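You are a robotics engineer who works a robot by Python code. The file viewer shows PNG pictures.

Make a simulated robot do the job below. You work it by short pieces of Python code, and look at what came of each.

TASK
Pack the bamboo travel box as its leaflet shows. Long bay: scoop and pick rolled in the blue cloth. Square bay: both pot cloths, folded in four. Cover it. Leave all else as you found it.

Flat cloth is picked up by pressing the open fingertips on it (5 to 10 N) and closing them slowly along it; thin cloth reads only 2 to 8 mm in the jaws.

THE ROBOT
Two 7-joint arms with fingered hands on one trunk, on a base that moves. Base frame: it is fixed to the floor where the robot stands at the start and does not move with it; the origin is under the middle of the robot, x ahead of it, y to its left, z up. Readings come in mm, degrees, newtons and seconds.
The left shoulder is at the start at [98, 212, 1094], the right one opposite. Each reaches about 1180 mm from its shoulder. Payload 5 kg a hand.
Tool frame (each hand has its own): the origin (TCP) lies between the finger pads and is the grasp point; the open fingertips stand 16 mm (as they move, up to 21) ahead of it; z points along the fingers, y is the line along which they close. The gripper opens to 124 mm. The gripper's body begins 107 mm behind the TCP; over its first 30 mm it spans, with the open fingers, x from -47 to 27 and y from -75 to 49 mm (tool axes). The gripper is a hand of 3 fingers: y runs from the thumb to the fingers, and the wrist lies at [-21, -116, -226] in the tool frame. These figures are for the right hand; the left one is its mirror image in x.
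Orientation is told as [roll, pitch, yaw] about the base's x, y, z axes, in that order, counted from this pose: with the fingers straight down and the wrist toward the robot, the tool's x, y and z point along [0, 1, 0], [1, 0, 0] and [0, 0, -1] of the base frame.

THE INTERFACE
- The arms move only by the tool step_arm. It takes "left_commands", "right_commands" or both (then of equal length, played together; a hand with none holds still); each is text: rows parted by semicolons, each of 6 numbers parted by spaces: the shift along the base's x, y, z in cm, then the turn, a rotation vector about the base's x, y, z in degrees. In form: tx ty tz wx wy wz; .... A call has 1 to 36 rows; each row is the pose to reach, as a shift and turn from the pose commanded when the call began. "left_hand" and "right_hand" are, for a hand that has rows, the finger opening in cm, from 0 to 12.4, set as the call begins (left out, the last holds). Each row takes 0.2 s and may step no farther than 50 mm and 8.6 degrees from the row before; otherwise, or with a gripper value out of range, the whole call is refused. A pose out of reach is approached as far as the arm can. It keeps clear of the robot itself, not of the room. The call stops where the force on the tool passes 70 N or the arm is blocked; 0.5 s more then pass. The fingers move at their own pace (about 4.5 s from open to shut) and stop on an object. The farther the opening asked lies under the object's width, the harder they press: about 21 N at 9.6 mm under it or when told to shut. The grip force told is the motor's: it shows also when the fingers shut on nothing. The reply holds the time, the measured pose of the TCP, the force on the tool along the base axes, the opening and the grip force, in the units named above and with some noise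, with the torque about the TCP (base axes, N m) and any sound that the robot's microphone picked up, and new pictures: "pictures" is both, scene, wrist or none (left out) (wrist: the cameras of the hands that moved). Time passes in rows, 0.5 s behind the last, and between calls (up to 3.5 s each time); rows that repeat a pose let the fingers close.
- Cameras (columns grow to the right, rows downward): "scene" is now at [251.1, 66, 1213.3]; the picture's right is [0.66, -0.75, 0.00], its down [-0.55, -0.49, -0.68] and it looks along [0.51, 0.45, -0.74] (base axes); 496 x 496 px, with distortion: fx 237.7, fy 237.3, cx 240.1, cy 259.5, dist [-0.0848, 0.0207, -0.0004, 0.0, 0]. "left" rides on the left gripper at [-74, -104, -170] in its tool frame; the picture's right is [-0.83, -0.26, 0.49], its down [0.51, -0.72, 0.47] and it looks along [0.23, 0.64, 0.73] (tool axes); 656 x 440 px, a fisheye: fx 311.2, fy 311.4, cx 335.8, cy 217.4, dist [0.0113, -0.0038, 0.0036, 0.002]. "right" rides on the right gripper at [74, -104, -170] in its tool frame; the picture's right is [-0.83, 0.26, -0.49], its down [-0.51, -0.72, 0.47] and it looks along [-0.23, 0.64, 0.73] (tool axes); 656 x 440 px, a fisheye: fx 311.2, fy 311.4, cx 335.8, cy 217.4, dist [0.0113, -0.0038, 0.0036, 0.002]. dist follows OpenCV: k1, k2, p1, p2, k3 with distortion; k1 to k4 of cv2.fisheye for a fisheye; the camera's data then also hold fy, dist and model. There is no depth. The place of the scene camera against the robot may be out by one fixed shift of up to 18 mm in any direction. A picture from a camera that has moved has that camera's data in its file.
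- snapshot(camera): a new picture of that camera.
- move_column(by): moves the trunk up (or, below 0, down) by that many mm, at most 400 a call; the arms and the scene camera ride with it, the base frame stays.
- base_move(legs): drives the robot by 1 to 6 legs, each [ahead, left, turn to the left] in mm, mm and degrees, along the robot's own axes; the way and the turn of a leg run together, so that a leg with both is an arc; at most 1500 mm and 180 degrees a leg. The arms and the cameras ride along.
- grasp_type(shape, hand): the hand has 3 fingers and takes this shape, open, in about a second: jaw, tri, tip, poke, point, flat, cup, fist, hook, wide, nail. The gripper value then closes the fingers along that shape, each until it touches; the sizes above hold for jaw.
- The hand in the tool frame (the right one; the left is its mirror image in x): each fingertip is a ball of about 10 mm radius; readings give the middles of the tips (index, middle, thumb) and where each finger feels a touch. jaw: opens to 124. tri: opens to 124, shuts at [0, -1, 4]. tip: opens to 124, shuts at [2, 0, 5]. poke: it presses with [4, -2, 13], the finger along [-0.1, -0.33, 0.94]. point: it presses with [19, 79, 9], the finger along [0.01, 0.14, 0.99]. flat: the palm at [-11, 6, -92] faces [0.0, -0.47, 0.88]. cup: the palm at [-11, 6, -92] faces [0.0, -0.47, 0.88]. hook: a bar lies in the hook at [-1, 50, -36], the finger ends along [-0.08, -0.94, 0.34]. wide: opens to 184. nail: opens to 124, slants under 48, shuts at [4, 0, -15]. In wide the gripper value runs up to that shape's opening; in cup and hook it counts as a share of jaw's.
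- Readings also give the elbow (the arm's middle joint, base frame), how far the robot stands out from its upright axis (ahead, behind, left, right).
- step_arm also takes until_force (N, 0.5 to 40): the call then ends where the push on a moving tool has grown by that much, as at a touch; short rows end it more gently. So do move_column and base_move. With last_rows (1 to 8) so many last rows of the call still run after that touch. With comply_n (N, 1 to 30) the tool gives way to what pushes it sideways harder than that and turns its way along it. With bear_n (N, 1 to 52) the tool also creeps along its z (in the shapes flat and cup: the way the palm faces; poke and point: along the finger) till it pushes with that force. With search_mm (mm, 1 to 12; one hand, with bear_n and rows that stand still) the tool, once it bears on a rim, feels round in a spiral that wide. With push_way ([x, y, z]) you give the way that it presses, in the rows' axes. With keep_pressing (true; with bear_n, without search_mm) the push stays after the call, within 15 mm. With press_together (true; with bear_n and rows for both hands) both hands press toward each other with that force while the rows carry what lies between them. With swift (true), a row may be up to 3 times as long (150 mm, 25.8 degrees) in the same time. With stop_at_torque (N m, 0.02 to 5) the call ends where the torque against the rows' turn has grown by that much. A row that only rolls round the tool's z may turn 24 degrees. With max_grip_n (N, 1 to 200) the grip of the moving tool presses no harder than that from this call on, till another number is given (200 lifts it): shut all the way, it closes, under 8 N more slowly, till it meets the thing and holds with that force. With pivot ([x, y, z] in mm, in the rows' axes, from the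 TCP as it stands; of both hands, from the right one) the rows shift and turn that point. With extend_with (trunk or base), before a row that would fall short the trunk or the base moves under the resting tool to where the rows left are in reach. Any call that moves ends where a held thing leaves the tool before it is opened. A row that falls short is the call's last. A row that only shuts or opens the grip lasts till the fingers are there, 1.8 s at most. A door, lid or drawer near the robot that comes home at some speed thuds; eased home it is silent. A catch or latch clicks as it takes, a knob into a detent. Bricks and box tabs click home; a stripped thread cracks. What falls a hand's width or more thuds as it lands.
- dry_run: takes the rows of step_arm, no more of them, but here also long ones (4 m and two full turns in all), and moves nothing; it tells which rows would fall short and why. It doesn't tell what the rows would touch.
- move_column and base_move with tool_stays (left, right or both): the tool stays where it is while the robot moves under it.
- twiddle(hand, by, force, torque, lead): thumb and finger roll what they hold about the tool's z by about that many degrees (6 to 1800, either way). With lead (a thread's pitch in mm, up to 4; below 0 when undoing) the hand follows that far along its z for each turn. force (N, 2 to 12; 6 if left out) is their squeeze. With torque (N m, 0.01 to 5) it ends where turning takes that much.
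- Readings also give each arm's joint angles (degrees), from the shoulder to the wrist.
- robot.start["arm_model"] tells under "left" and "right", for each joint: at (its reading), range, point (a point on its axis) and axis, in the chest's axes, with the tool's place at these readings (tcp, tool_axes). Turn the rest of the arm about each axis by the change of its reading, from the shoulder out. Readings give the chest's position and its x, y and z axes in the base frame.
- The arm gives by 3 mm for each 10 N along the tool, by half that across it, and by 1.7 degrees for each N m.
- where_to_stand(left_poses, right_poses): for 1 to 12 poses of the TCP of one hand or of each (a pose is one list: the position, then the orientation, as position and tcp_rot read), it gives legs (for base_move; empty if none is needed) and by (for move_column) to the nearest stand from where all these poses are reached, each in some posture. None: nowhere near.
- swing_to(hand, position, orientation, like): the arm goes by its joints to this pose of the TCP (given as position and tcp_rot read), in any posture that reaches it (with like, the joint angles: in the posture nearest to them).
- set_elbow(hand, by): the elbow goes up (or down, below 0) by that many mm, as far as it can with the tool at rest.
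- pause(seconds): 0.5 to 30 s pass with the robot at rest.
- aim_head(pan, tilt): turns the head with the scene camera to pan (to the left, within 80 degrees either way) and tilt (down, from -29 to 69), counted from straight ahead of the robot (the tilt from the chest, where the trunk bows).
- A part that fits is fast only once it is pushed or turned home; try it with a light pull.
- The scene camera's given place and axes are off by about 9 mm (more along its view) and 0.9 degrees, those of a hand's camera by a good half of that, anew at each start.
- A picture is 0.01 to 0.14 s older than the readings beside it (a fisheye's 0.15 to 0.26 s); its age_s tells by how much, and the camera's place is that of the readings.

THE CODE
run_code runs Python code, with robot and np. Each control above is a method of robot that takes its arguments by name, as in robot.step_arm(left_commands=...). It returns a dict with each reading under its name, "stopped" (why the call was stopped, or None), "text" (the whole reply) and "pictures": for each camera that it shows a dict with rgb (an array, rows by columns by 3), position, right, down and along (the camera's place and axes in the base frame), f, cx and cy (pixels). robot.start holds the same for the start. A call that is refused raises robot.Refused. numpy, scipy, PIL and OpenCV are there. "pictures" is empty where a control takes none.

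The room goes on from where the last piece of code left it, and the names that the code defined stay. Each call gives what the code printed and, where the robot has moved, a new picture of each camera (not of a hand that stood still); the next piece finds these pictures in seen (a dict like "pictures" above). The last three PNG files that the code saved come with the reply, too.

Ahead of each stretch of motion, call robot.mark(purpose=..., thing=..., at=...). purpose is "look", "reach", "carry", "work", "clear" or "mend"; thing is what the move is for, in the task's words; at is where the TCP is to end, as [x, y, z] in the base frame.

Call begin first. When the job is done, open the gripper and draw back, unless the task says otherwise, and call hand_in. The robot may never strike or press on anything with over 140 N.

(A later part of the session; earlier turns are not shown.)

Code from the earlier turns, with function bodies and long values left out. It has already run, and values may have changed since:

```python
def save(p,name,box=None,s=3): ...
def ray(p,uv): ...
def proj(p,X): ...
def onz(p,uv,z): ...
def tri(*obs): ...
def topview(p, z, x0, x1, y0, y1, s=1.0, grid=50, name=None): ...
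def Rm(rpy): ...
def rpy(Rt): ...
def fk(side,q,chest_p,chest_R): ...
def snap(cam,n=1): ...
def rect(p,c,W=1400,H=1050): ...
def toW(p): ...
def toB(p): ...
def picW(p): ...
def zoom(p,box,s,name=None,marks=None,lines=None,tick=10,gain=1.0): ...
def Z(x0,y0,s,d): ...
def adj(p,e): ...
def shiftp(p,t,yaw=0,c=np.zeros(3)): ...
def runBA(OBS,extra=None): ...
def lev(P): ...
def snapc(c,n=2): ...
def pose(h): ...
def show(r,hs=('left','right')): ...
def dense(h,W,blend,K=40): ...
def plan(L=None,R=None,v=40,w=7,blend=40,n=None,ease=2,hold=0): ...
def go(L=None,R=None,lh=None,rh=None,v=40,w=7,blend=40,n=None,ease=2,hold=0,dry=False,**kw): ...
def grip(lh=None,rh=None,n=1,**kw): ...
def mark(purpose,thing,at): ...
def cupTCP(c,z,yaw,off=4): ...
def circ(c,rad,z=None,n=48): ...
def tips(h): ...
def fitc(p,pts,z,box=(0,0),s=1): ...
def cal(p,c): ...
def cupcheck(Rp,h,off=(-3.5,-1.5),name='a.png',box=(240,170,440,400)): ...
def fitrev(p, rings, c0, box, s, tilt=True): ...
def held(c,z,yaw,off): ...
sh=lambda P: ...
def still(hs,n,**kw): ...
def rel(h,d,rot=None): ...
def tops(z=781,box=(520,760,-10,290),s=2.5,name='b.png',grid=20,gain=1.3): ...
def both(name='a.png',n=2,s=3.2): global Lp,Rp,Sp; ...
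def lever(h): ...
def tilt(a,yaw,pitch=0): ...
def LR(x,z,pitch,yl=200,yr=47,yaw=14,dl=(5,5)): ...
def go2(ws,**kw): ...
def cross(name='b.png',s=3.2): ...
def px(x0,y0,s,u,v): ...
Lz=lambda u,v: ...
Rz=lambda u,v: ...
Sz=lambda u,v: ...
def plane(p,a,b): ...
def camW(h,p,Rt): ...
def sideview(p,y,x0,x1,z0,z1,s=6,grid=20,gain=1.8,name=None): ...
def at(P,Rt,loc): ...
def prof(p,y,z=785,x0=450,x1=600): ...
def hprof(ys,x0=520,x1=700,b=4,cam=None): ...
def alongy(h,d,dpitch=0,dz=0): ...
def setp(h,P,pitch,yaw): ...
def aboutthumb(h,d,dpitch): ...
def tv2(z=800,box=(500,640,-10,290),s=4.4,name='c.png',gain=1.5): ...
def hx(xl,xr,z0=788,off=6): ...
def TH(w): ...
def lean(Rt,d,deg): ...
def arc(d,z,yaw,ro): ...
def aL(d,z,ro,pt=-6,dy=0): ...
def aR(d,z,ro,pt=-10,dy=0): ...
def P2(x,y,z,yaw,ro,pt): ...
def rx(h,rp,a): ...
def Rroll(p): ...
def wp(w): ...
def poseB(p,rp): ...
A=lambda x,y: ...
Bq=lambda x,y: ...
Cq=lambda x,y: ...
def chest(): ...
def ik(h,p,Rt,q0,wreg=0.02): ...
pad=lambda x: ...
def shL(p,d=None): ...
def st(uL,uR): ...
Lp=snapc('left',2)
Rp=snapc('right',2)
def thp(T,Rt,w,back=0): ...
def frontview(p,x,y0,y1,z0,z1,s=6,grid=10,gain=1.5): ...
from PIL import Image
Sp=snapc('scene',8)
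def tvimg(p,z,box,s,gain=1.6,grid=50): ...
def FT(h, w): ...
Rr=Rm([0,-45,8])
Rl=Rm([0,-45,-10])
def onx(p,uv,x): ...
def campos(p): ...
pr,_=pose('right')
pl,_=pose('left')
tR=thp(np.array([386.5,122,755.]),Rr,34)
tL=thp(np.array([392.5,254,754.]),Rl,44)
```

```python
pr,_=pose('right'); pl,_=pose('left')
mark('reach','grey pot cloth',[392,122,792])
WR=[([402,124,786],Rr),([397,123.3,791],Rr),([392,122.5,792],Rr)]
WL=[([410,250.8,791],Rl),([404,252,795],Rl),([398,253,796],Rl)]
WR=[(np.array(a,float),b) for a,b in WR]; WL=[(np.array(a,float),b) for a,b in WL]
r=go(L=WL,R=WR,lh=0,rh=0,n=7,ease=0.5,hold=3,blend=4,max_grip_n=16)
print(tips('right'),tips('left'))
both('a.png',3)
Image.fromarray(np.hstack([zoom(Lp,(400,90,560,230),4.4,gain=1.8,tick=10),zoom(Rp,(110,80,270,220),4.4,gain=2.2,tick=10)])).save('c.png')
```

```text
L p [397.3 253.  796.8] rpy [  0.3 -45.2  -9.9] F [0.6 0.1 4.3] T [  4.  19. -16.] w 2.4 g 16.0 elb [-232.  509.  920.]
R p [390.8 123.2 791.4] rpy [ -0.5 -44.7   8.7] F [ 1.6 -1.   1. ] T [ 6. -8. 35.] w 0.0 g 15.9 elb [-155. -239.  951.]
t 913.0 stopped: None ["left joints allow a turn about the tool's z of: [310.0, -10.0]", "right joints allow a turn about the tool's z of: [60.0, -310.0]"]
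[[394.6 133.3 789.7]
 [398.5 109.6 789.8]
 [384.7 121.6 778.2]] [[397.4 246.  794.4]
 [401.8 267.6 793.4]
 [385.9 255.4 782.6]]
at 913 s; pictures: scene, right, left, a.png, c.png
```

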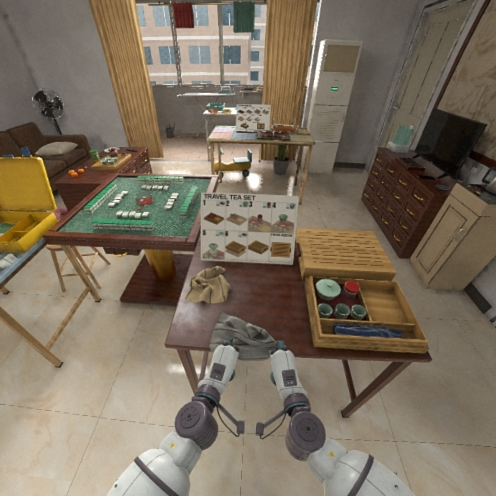

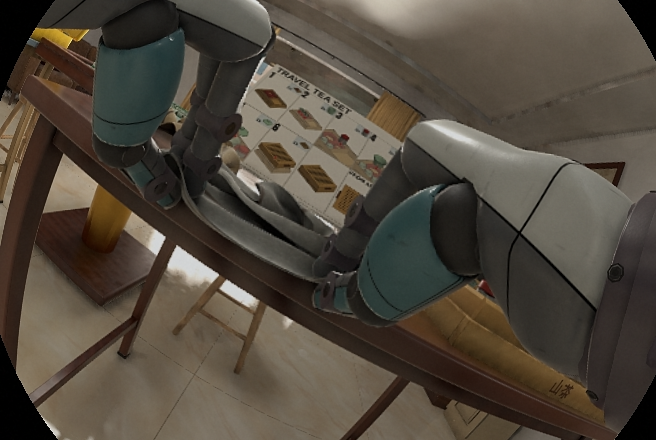

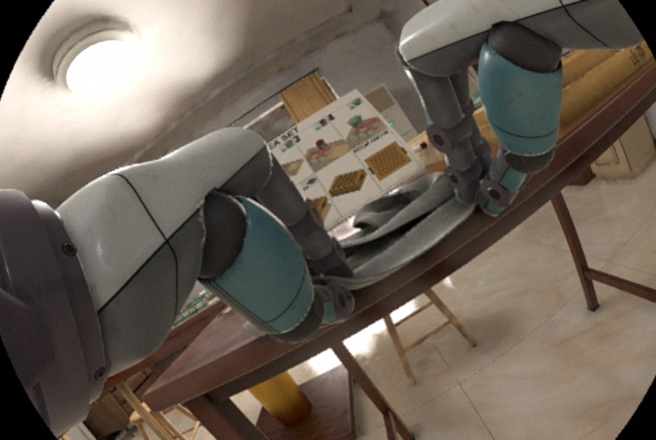

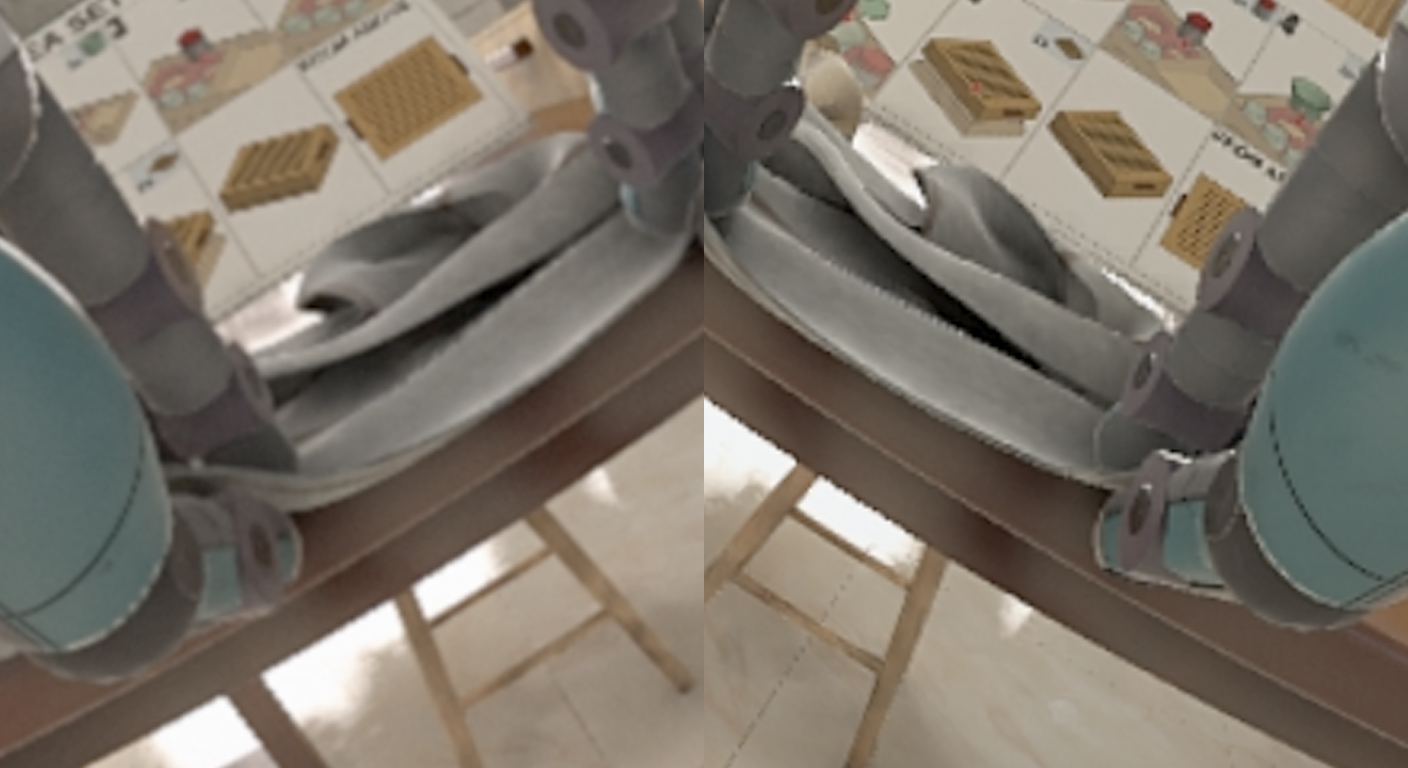

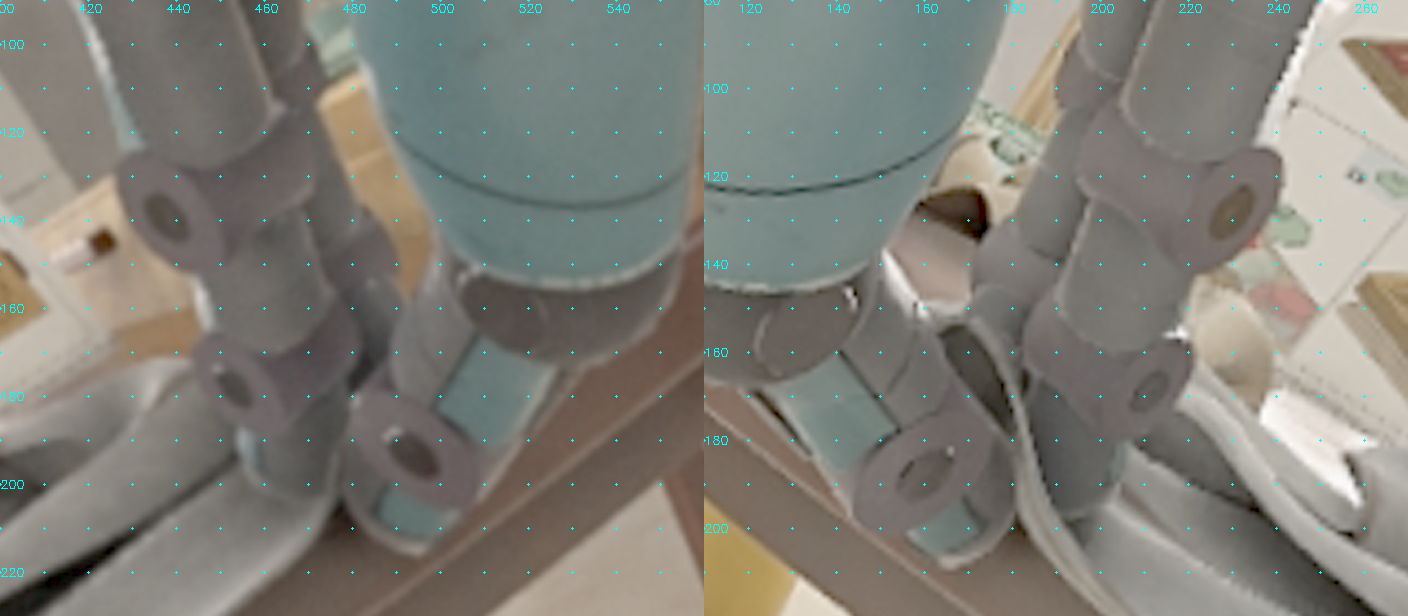

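```python
WR=[[388,122,835,0,-42,8],[355,120,875,0,-30,10],[325,120,875,0,-25,10]]
WL=[[394,254,840,0,-42,-10],[361,255,880,0,-30,-10],[331,255,880,0,-25,-10]]
d=robot.dry_run(**plan(WL,WR,25,7)); print(d['text'][:200])
mark('work','grey pot cloth',[325,120,875])
r=go(L=WL,R=WR,v=18,hold=2)
both('a.png',3)
Image.fromarray(np.hstack([Lp['rgb'],Rp['rgb']])).save('a.png')
Image.fromarray(zoom(Sp,(180,290,320,420),7,gain=1.5,tick=0)).save('c.png')
```

```text
every row is in reach
left fingertips at the last pose, as now bent (base frame): [[934.0, 965.0, 874.0], [958.0, 965.0, 874.0], [942.0, 981.0, 869.0]]
right fingertips at the last pose, as now bent (
L p [331.5 255.1 878.2] rpy [ -0.5 -24.9  -9.7] F [ 0.5 -1.8  0.5] T [-2. 15. -6.] w 0.0 g 15.5 elb [-161.  627.  947.]
R p [325.6 120.2 874.7] rpy [  0.4 -25.2   9.6] F [ 0.8  1.6 -0.9] T [12. -1. 16.] w 0.0 g 16.2 elb [-113. -303.  990.]
t 915.7 stopped: None ["left joints allow a turn about the tool's z of: [310.0, -40.0]", "right joints allow a turn about the tool's z of: [60.0, -310.0]"]
at 916 s; pictures: scene, right, left, a.png, c.png
```

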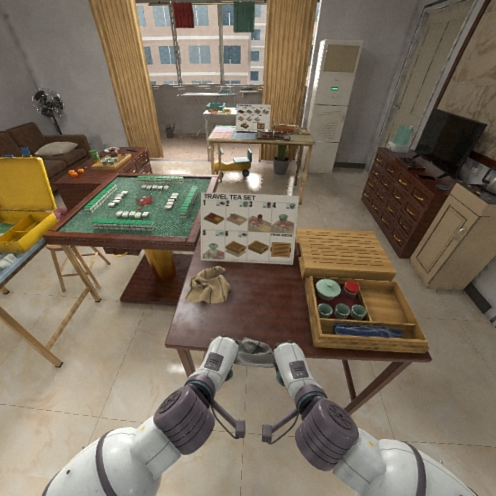

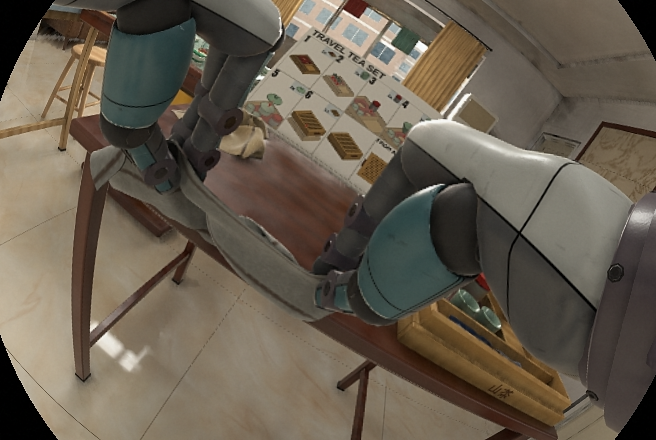

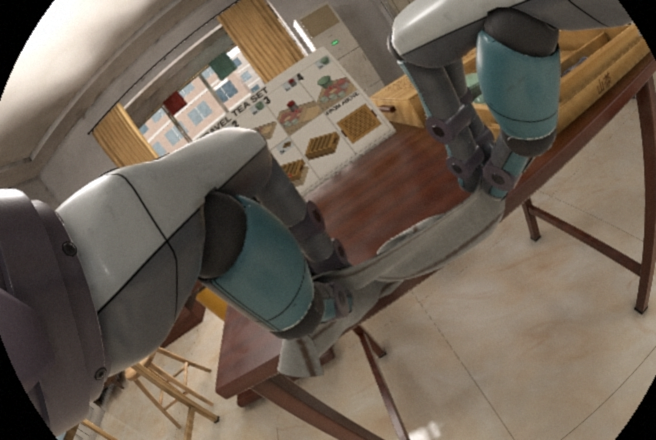

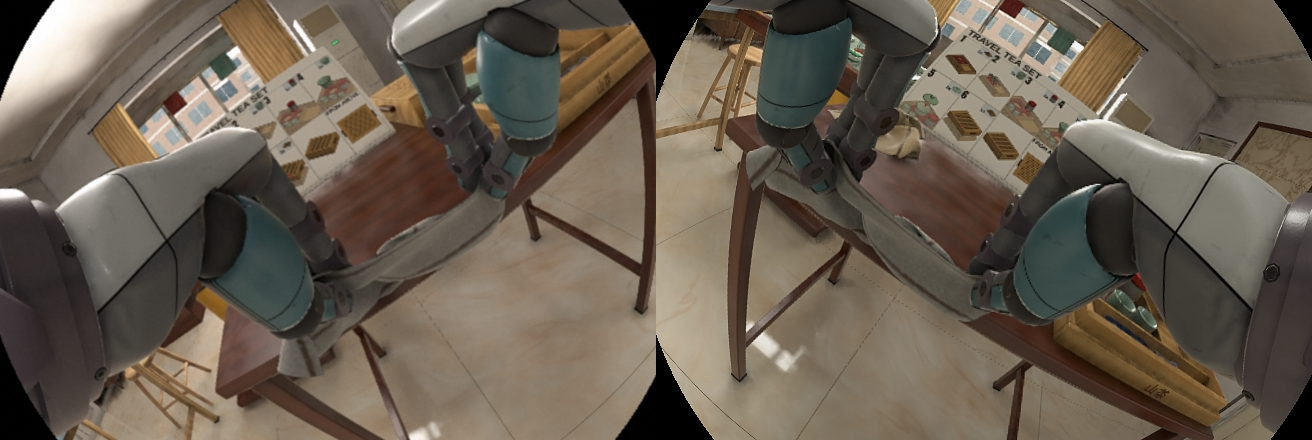

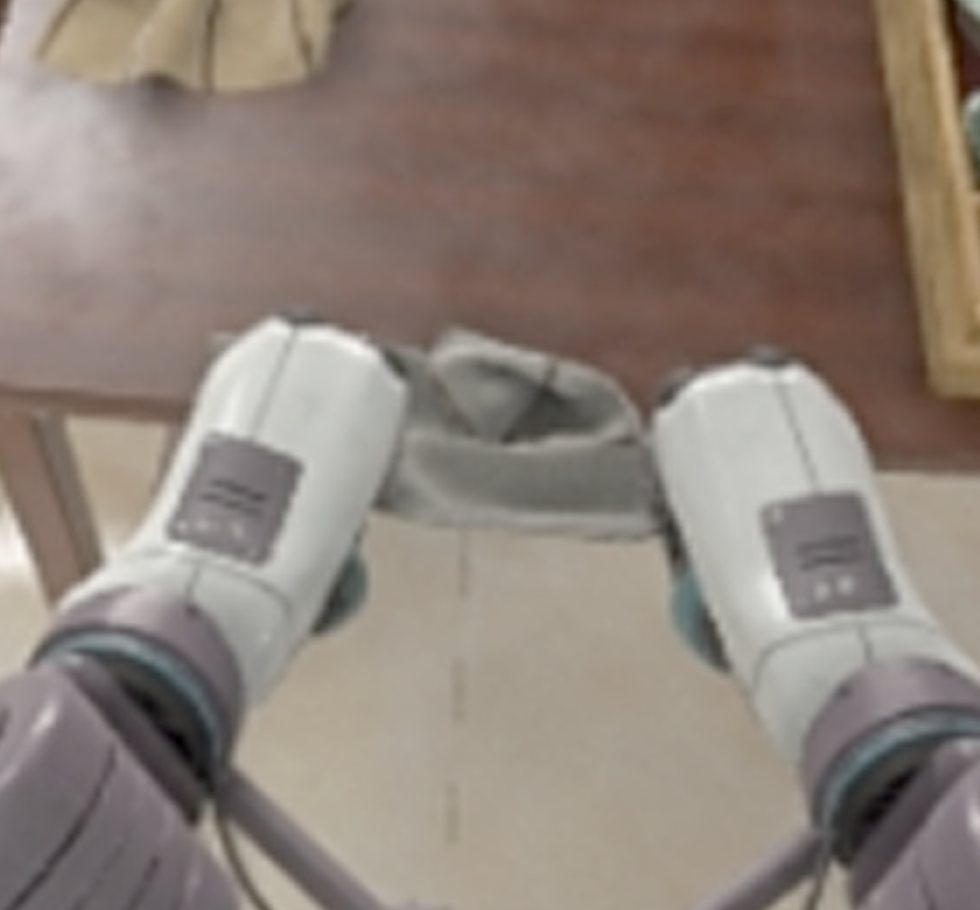

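```python
for x,z,pt in [(290,890,-25),(300,920,-30),(320,950,-40),(280,870,-20),(350,1000,-45)]:
    d=robot.dry_run(**plan([[x+6,255,z+5,0,pt,-10]],[[x,120,z,0,pt,10]],25,7)); print(x,z,pt,d['text'][:150].replace('\n',' | '))
Image.fromarray(zoom(Rp,(70,120,350,340),4.5,gain=2.0,tick=0)).save('a.png')
Image.fromarray(zoom(Lp,(260,170,530,390),4.5,gain=1.8,tick=0)).save('b.png')
```

```text
290 890 -25 every row is in reach | left fingertips at the last pose, as now bent (base frame): [[926.0, 999.0, 891.0], [950.0, 1002.0, 891.0], [935.0, 1015.0, 885.
300 920 -30 every row is in reach | left fingertips at the last pose, as now bent (base frame): [[929.0, 989.0, 921.0], [952.0, 992.0, 921.0], [937.0, 1004.0, 914.0
320 950 -40 every row is in reach | left fingertips at the last pose, as now bent (base frame): [[933.0, 969.0, 951.0], [957.0, 972.0, 951.0], [941.0, 982.0, 942.0]
280 870 -20 every row is in reach | left fingertips at the last pose, as now bent (base frame): [[924.0, 1010.0, 871.0], [948.0, 1013.0, 871.0], [933.0, 1025.0, 866
350 1000 -45 every row is in reach | left fingertips at the last pose, as now bent (base frame): [[939.0, 939.0, 1001.0], [963.0, 942.0, 1001.0], [947.0, 952.0, 991.
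at 916 s; pictures: scene, a.png, b.png
```

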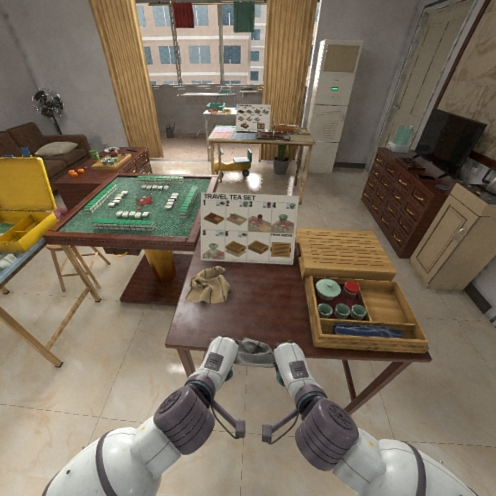

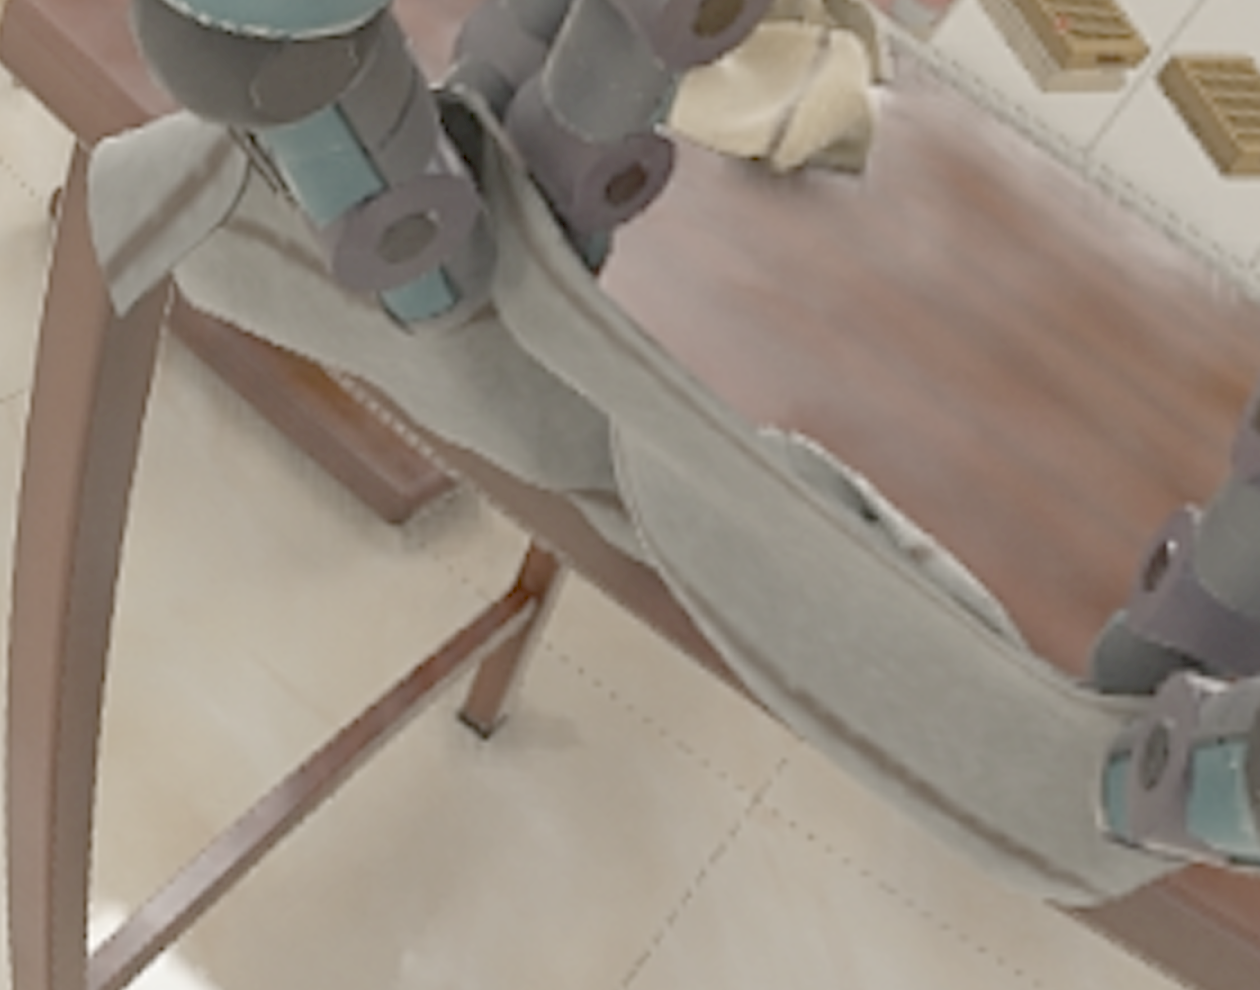

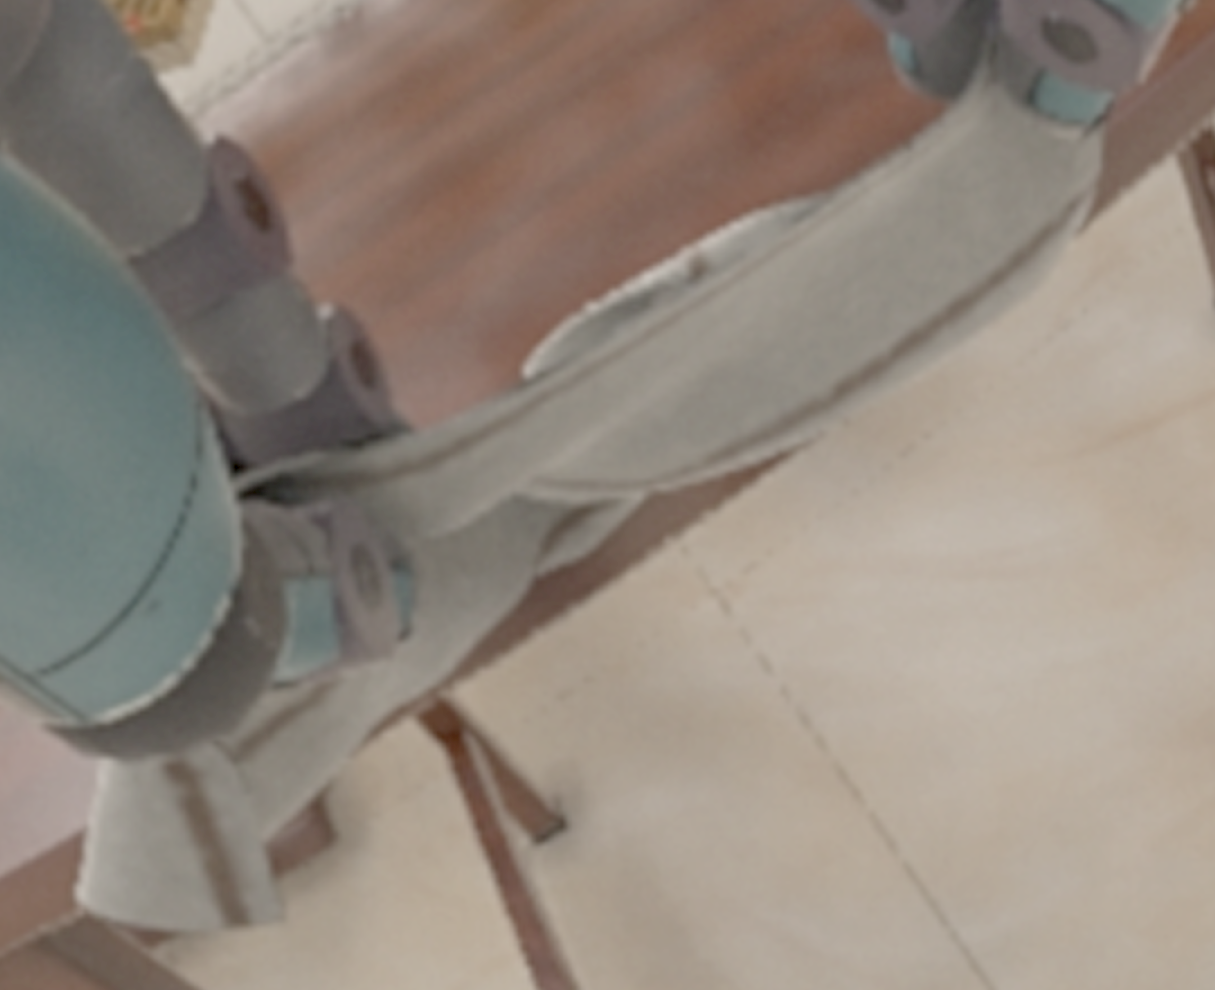

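```python
mark('work','grey pot cloth',[305,120,930])
r=go(L=[[311,254,935,0,-30,-10]],R=[[305,120,930,0,-30,10]],v=22,hold=2)
both('a.png',3)
Image.fromarray(np.hstack([Lp['rgb'],Rp['rgb']])).save('a.png')
Image.fromarray(zoom(Sp,(180,290,320,420),7,gain=1.5,tick=0)).save('c.png')
```

```text
L p [310.2 254.2 935.4] rpy [  0.2 -30.  -10.1] F [ 0.6 -0.8  0.5] T [ -2.  16. -10.] w 0.0 g 15.6 elb [-178.  631.  952.]
R p [304.8 120.  929.6] rpy [ -0.2 -29.5  10.3] F [ 0.7  0.1 -1.1] T [15. -6. 23.] w 0.0 g 15.9 elb [-125. -313.  999.]
t 917.4 stopped: None ["left joints allow a turn about the tool's z of: [310.0, -40.0]", "right joints allow a turn about the tool's z of: [60.0, -310.0]"]
at 919 s; pictures: scene, right, left, a.png, c.png
```

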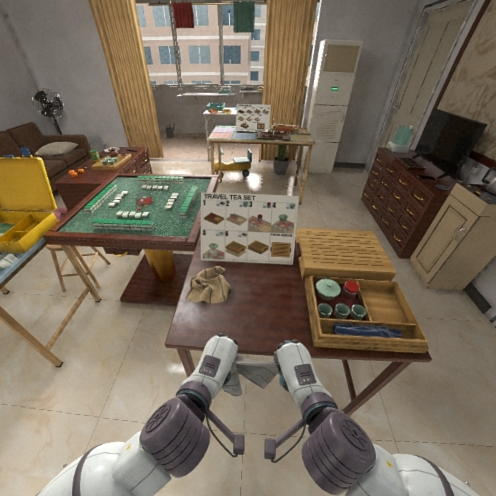

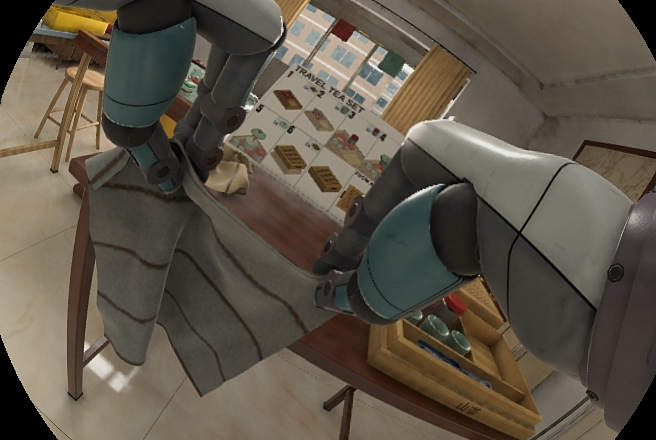

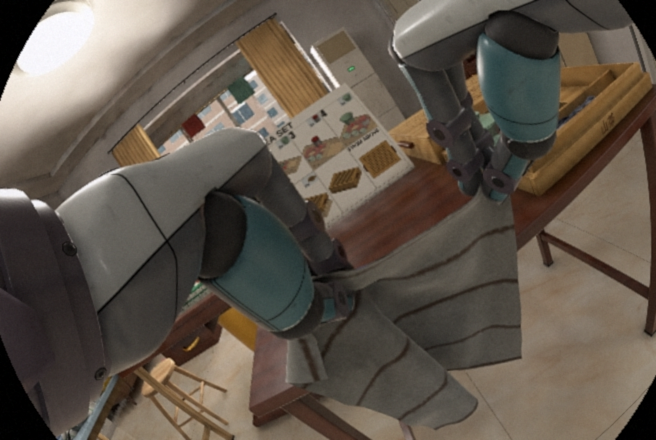

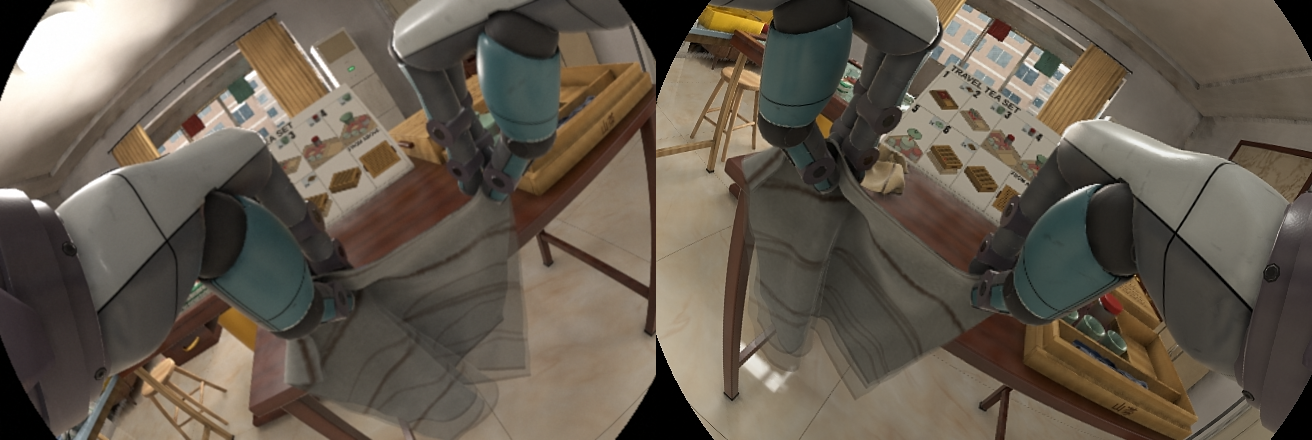

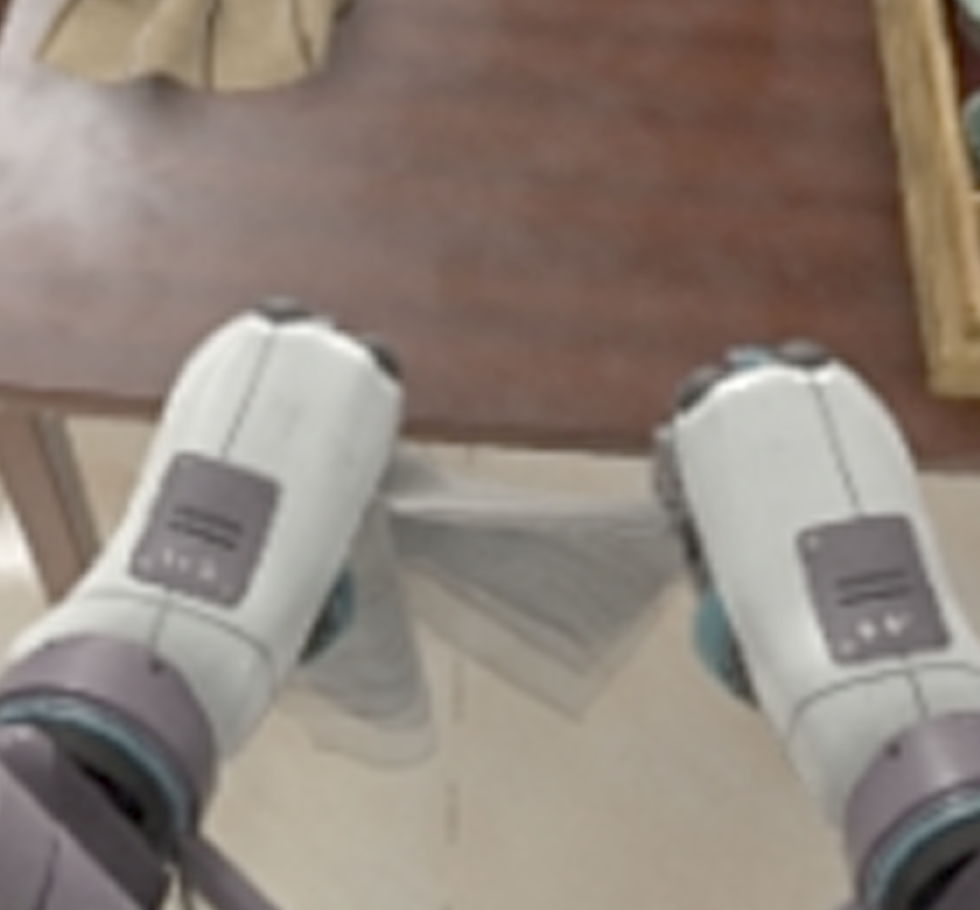

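```python
both('a.png',2)
Image.fromarray(zoom(Rp,(70,110,250,260),7,gain=2.2,tick=10)).save('a.png')
Image.fromarray(np.hstack([zoom(Lp,(270,240,400,400),5,gain=2.0,tick=10),zoom(Lp,(420,120,550,280),5,gain=2.0,tick=10)])).save('b.png')
Image.fromarray(np.hstack([Lp['rgb'],Rp['rgb']])).save('c.png')
```

```text
at 922 s; pictures: a.png, b.png, c.png
```

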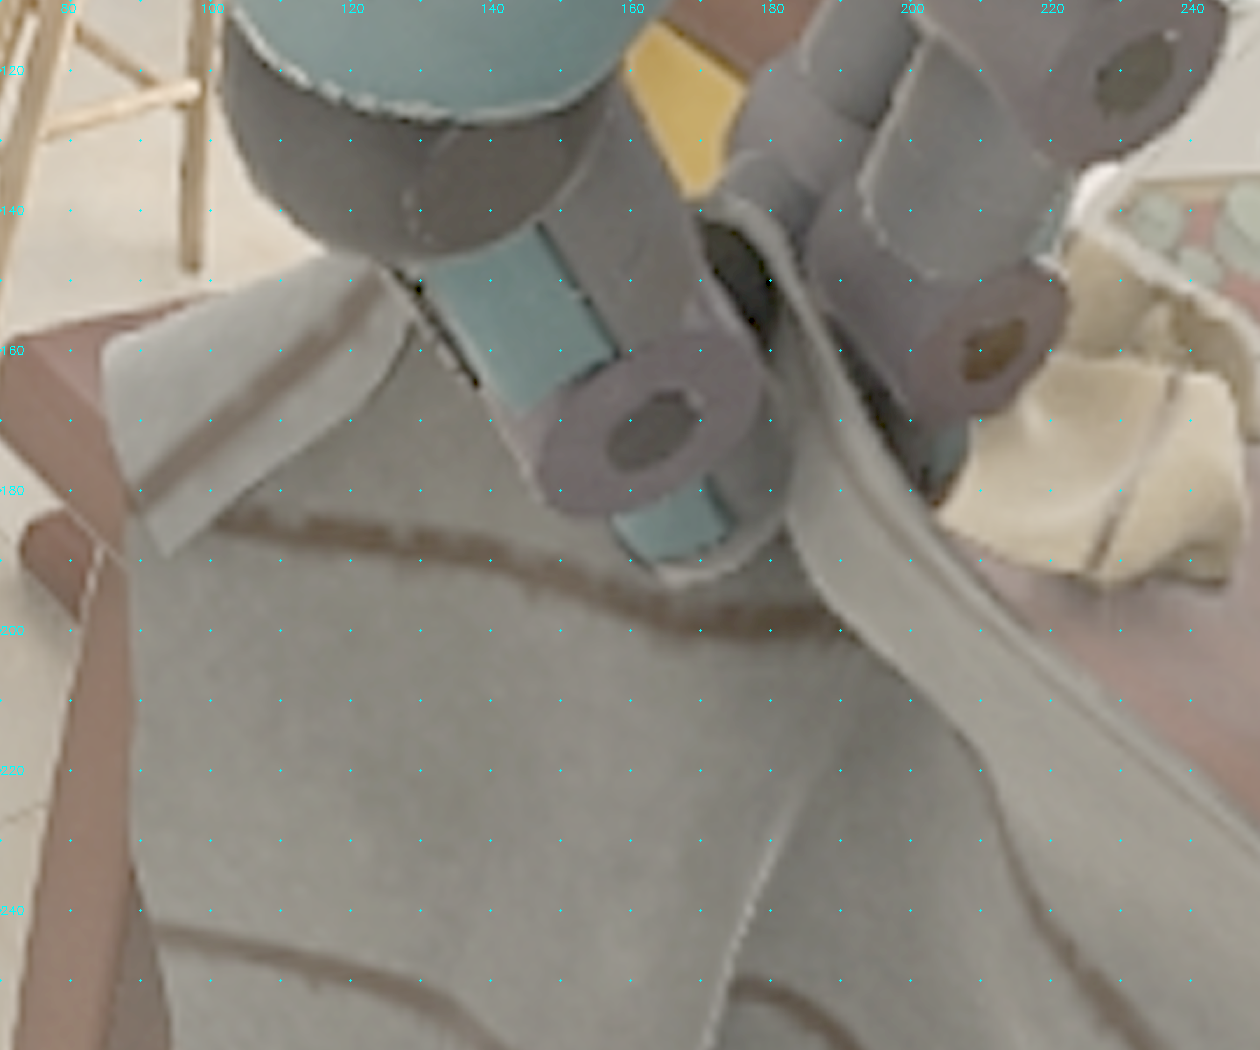

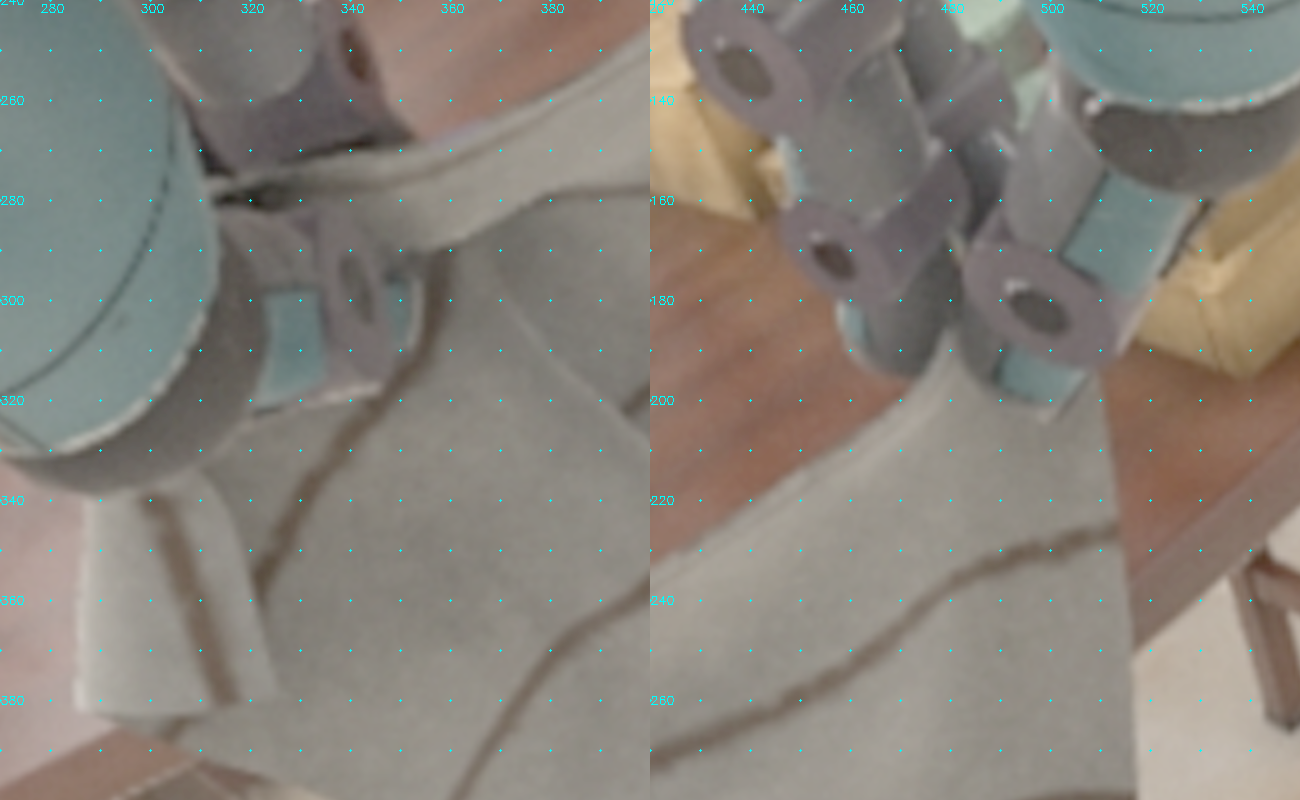

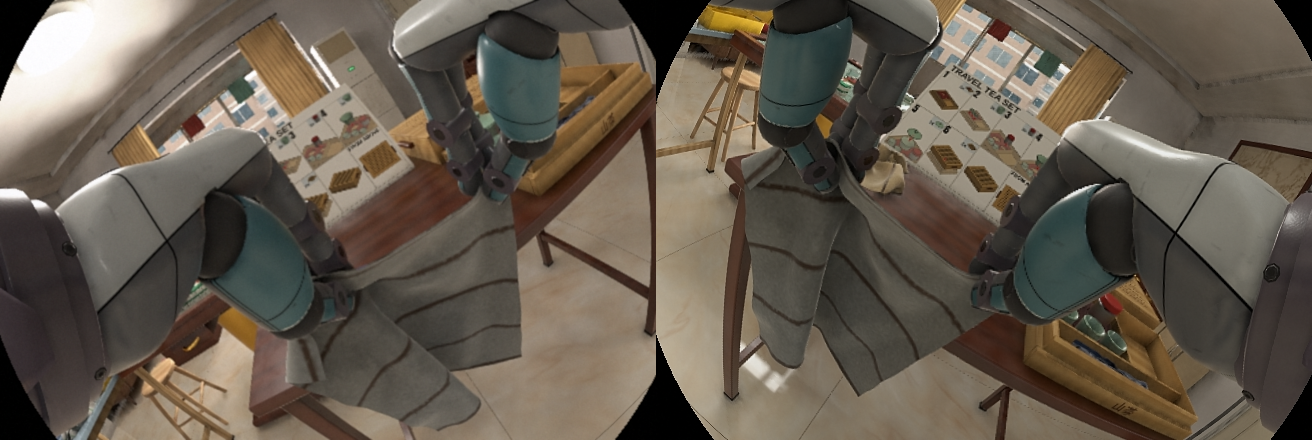

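```python
Image.fromarray(np.hstack([zoom(Lp,(380,300,540,440),4.4,gain=2.0,tick=10),zoom(Rp,(80,280,240,420),4.4,gain=2.2,tick=10)])).save('a.png')
D=st((521,357.5),(203,395)); Bp=st((326,380),(93.5,189))
print(D,Bp,tips('right'),tips('left'))
print('len A-D',np.linalg.norm(D[0]-tips('right').mean(0)))
```

```text
(array([322.5, 146.3, 680.9]), array([0.4, 0.4])) (array([244. , 280. , 905.9]), array([1.3, 1.3])) [[307.7 130.1 926.6]
 [309.1 104.7 927.4]
 [296.2 118.3 918.6]] [[309.9 245.  931.5]
 [311.6 269.3 930.9]
 [297.1 256.2 924.7]]
len A-D 245.6359227845961
at 922 s; pictures: a.png
```

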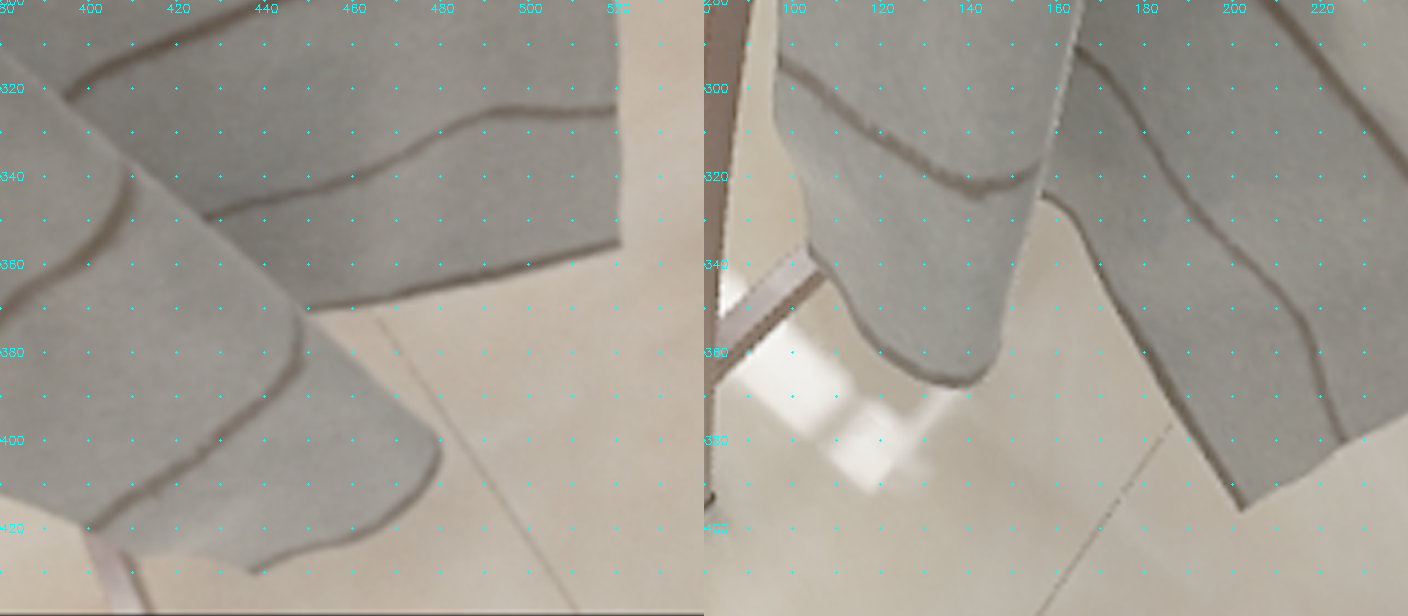

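```python
mark('work','grey pot cloth',[311,319,935])
r=go(L=[[311,319,935,0,-30,-6]],n=13,ease=1,lh=0,max_grip_n=2,until_force=8)
both('a.png',2)
Image.fromarray(np.hstack([Lp['rgb'],Rp['rgb']])).save('c.png')
```

```text
L p [311.2 319.1 934.7] rpy [ -0.1 -29.9  -5.9] F [ 0.7 -0.6  0.2] T [ -3.  14. -12.] w 0.0 g 1.8 elb [-201.  673.  982.]
t 925.3 stopped: None ["left joints allow a turn about the tool's z of: [310.0, -50.0]"]
at 927 s; pictures: scene, left, a.png, c.png
```

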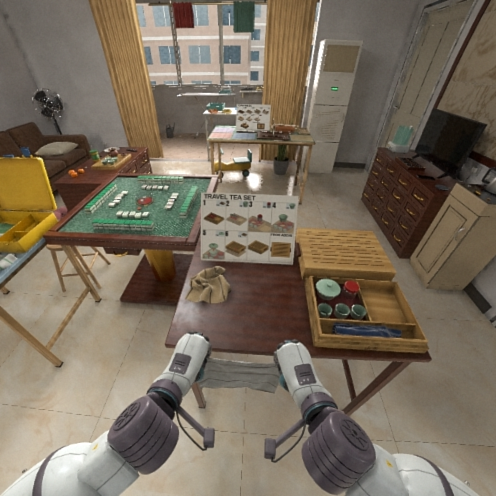

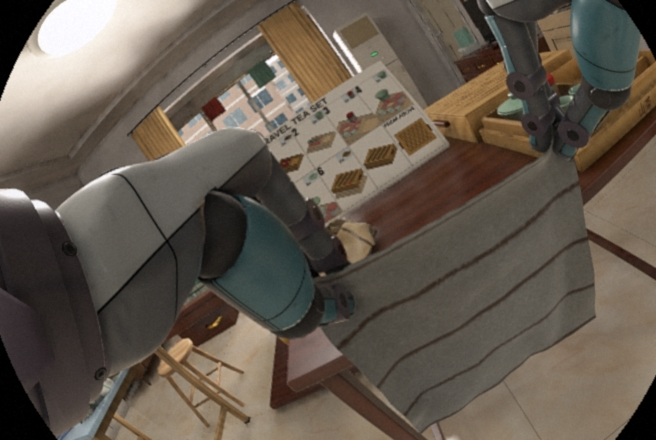

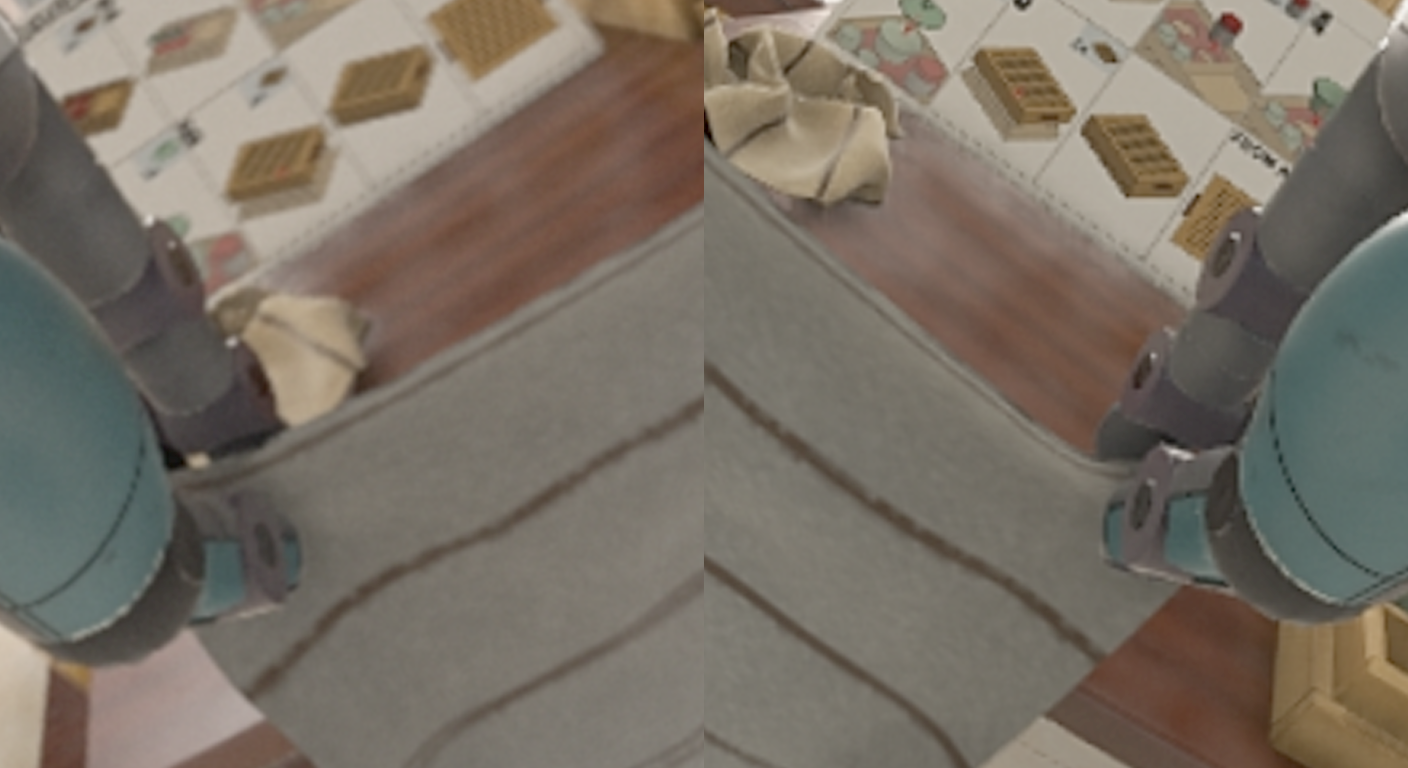

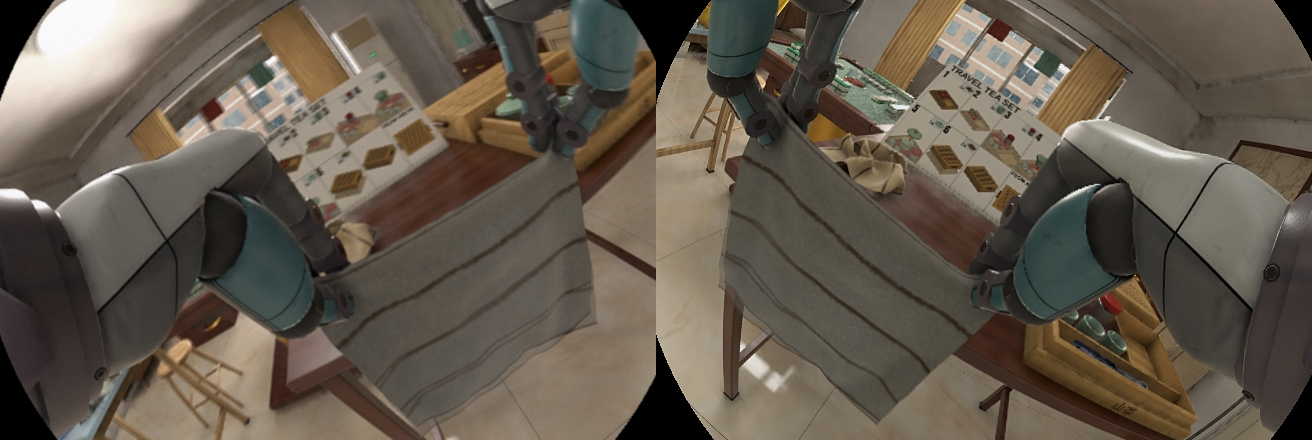

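```python
both('a.png',1)
Image.fromarray(zoom(Lp,(300,130,620,440),3.4,gain=1.8,tick=10)).save('a.png')
Image.fromarray(zoom(Rp,(40,60,360,440),3,gain=2.0,tick=10)).save('b.png')
Image.fromarray(zoom(Rp,(60,70,180,190),8,gain=2.2,tick=10)).save('c.png')
```

```text
at 928 s; pictures: a.png, b.png, c.png
```

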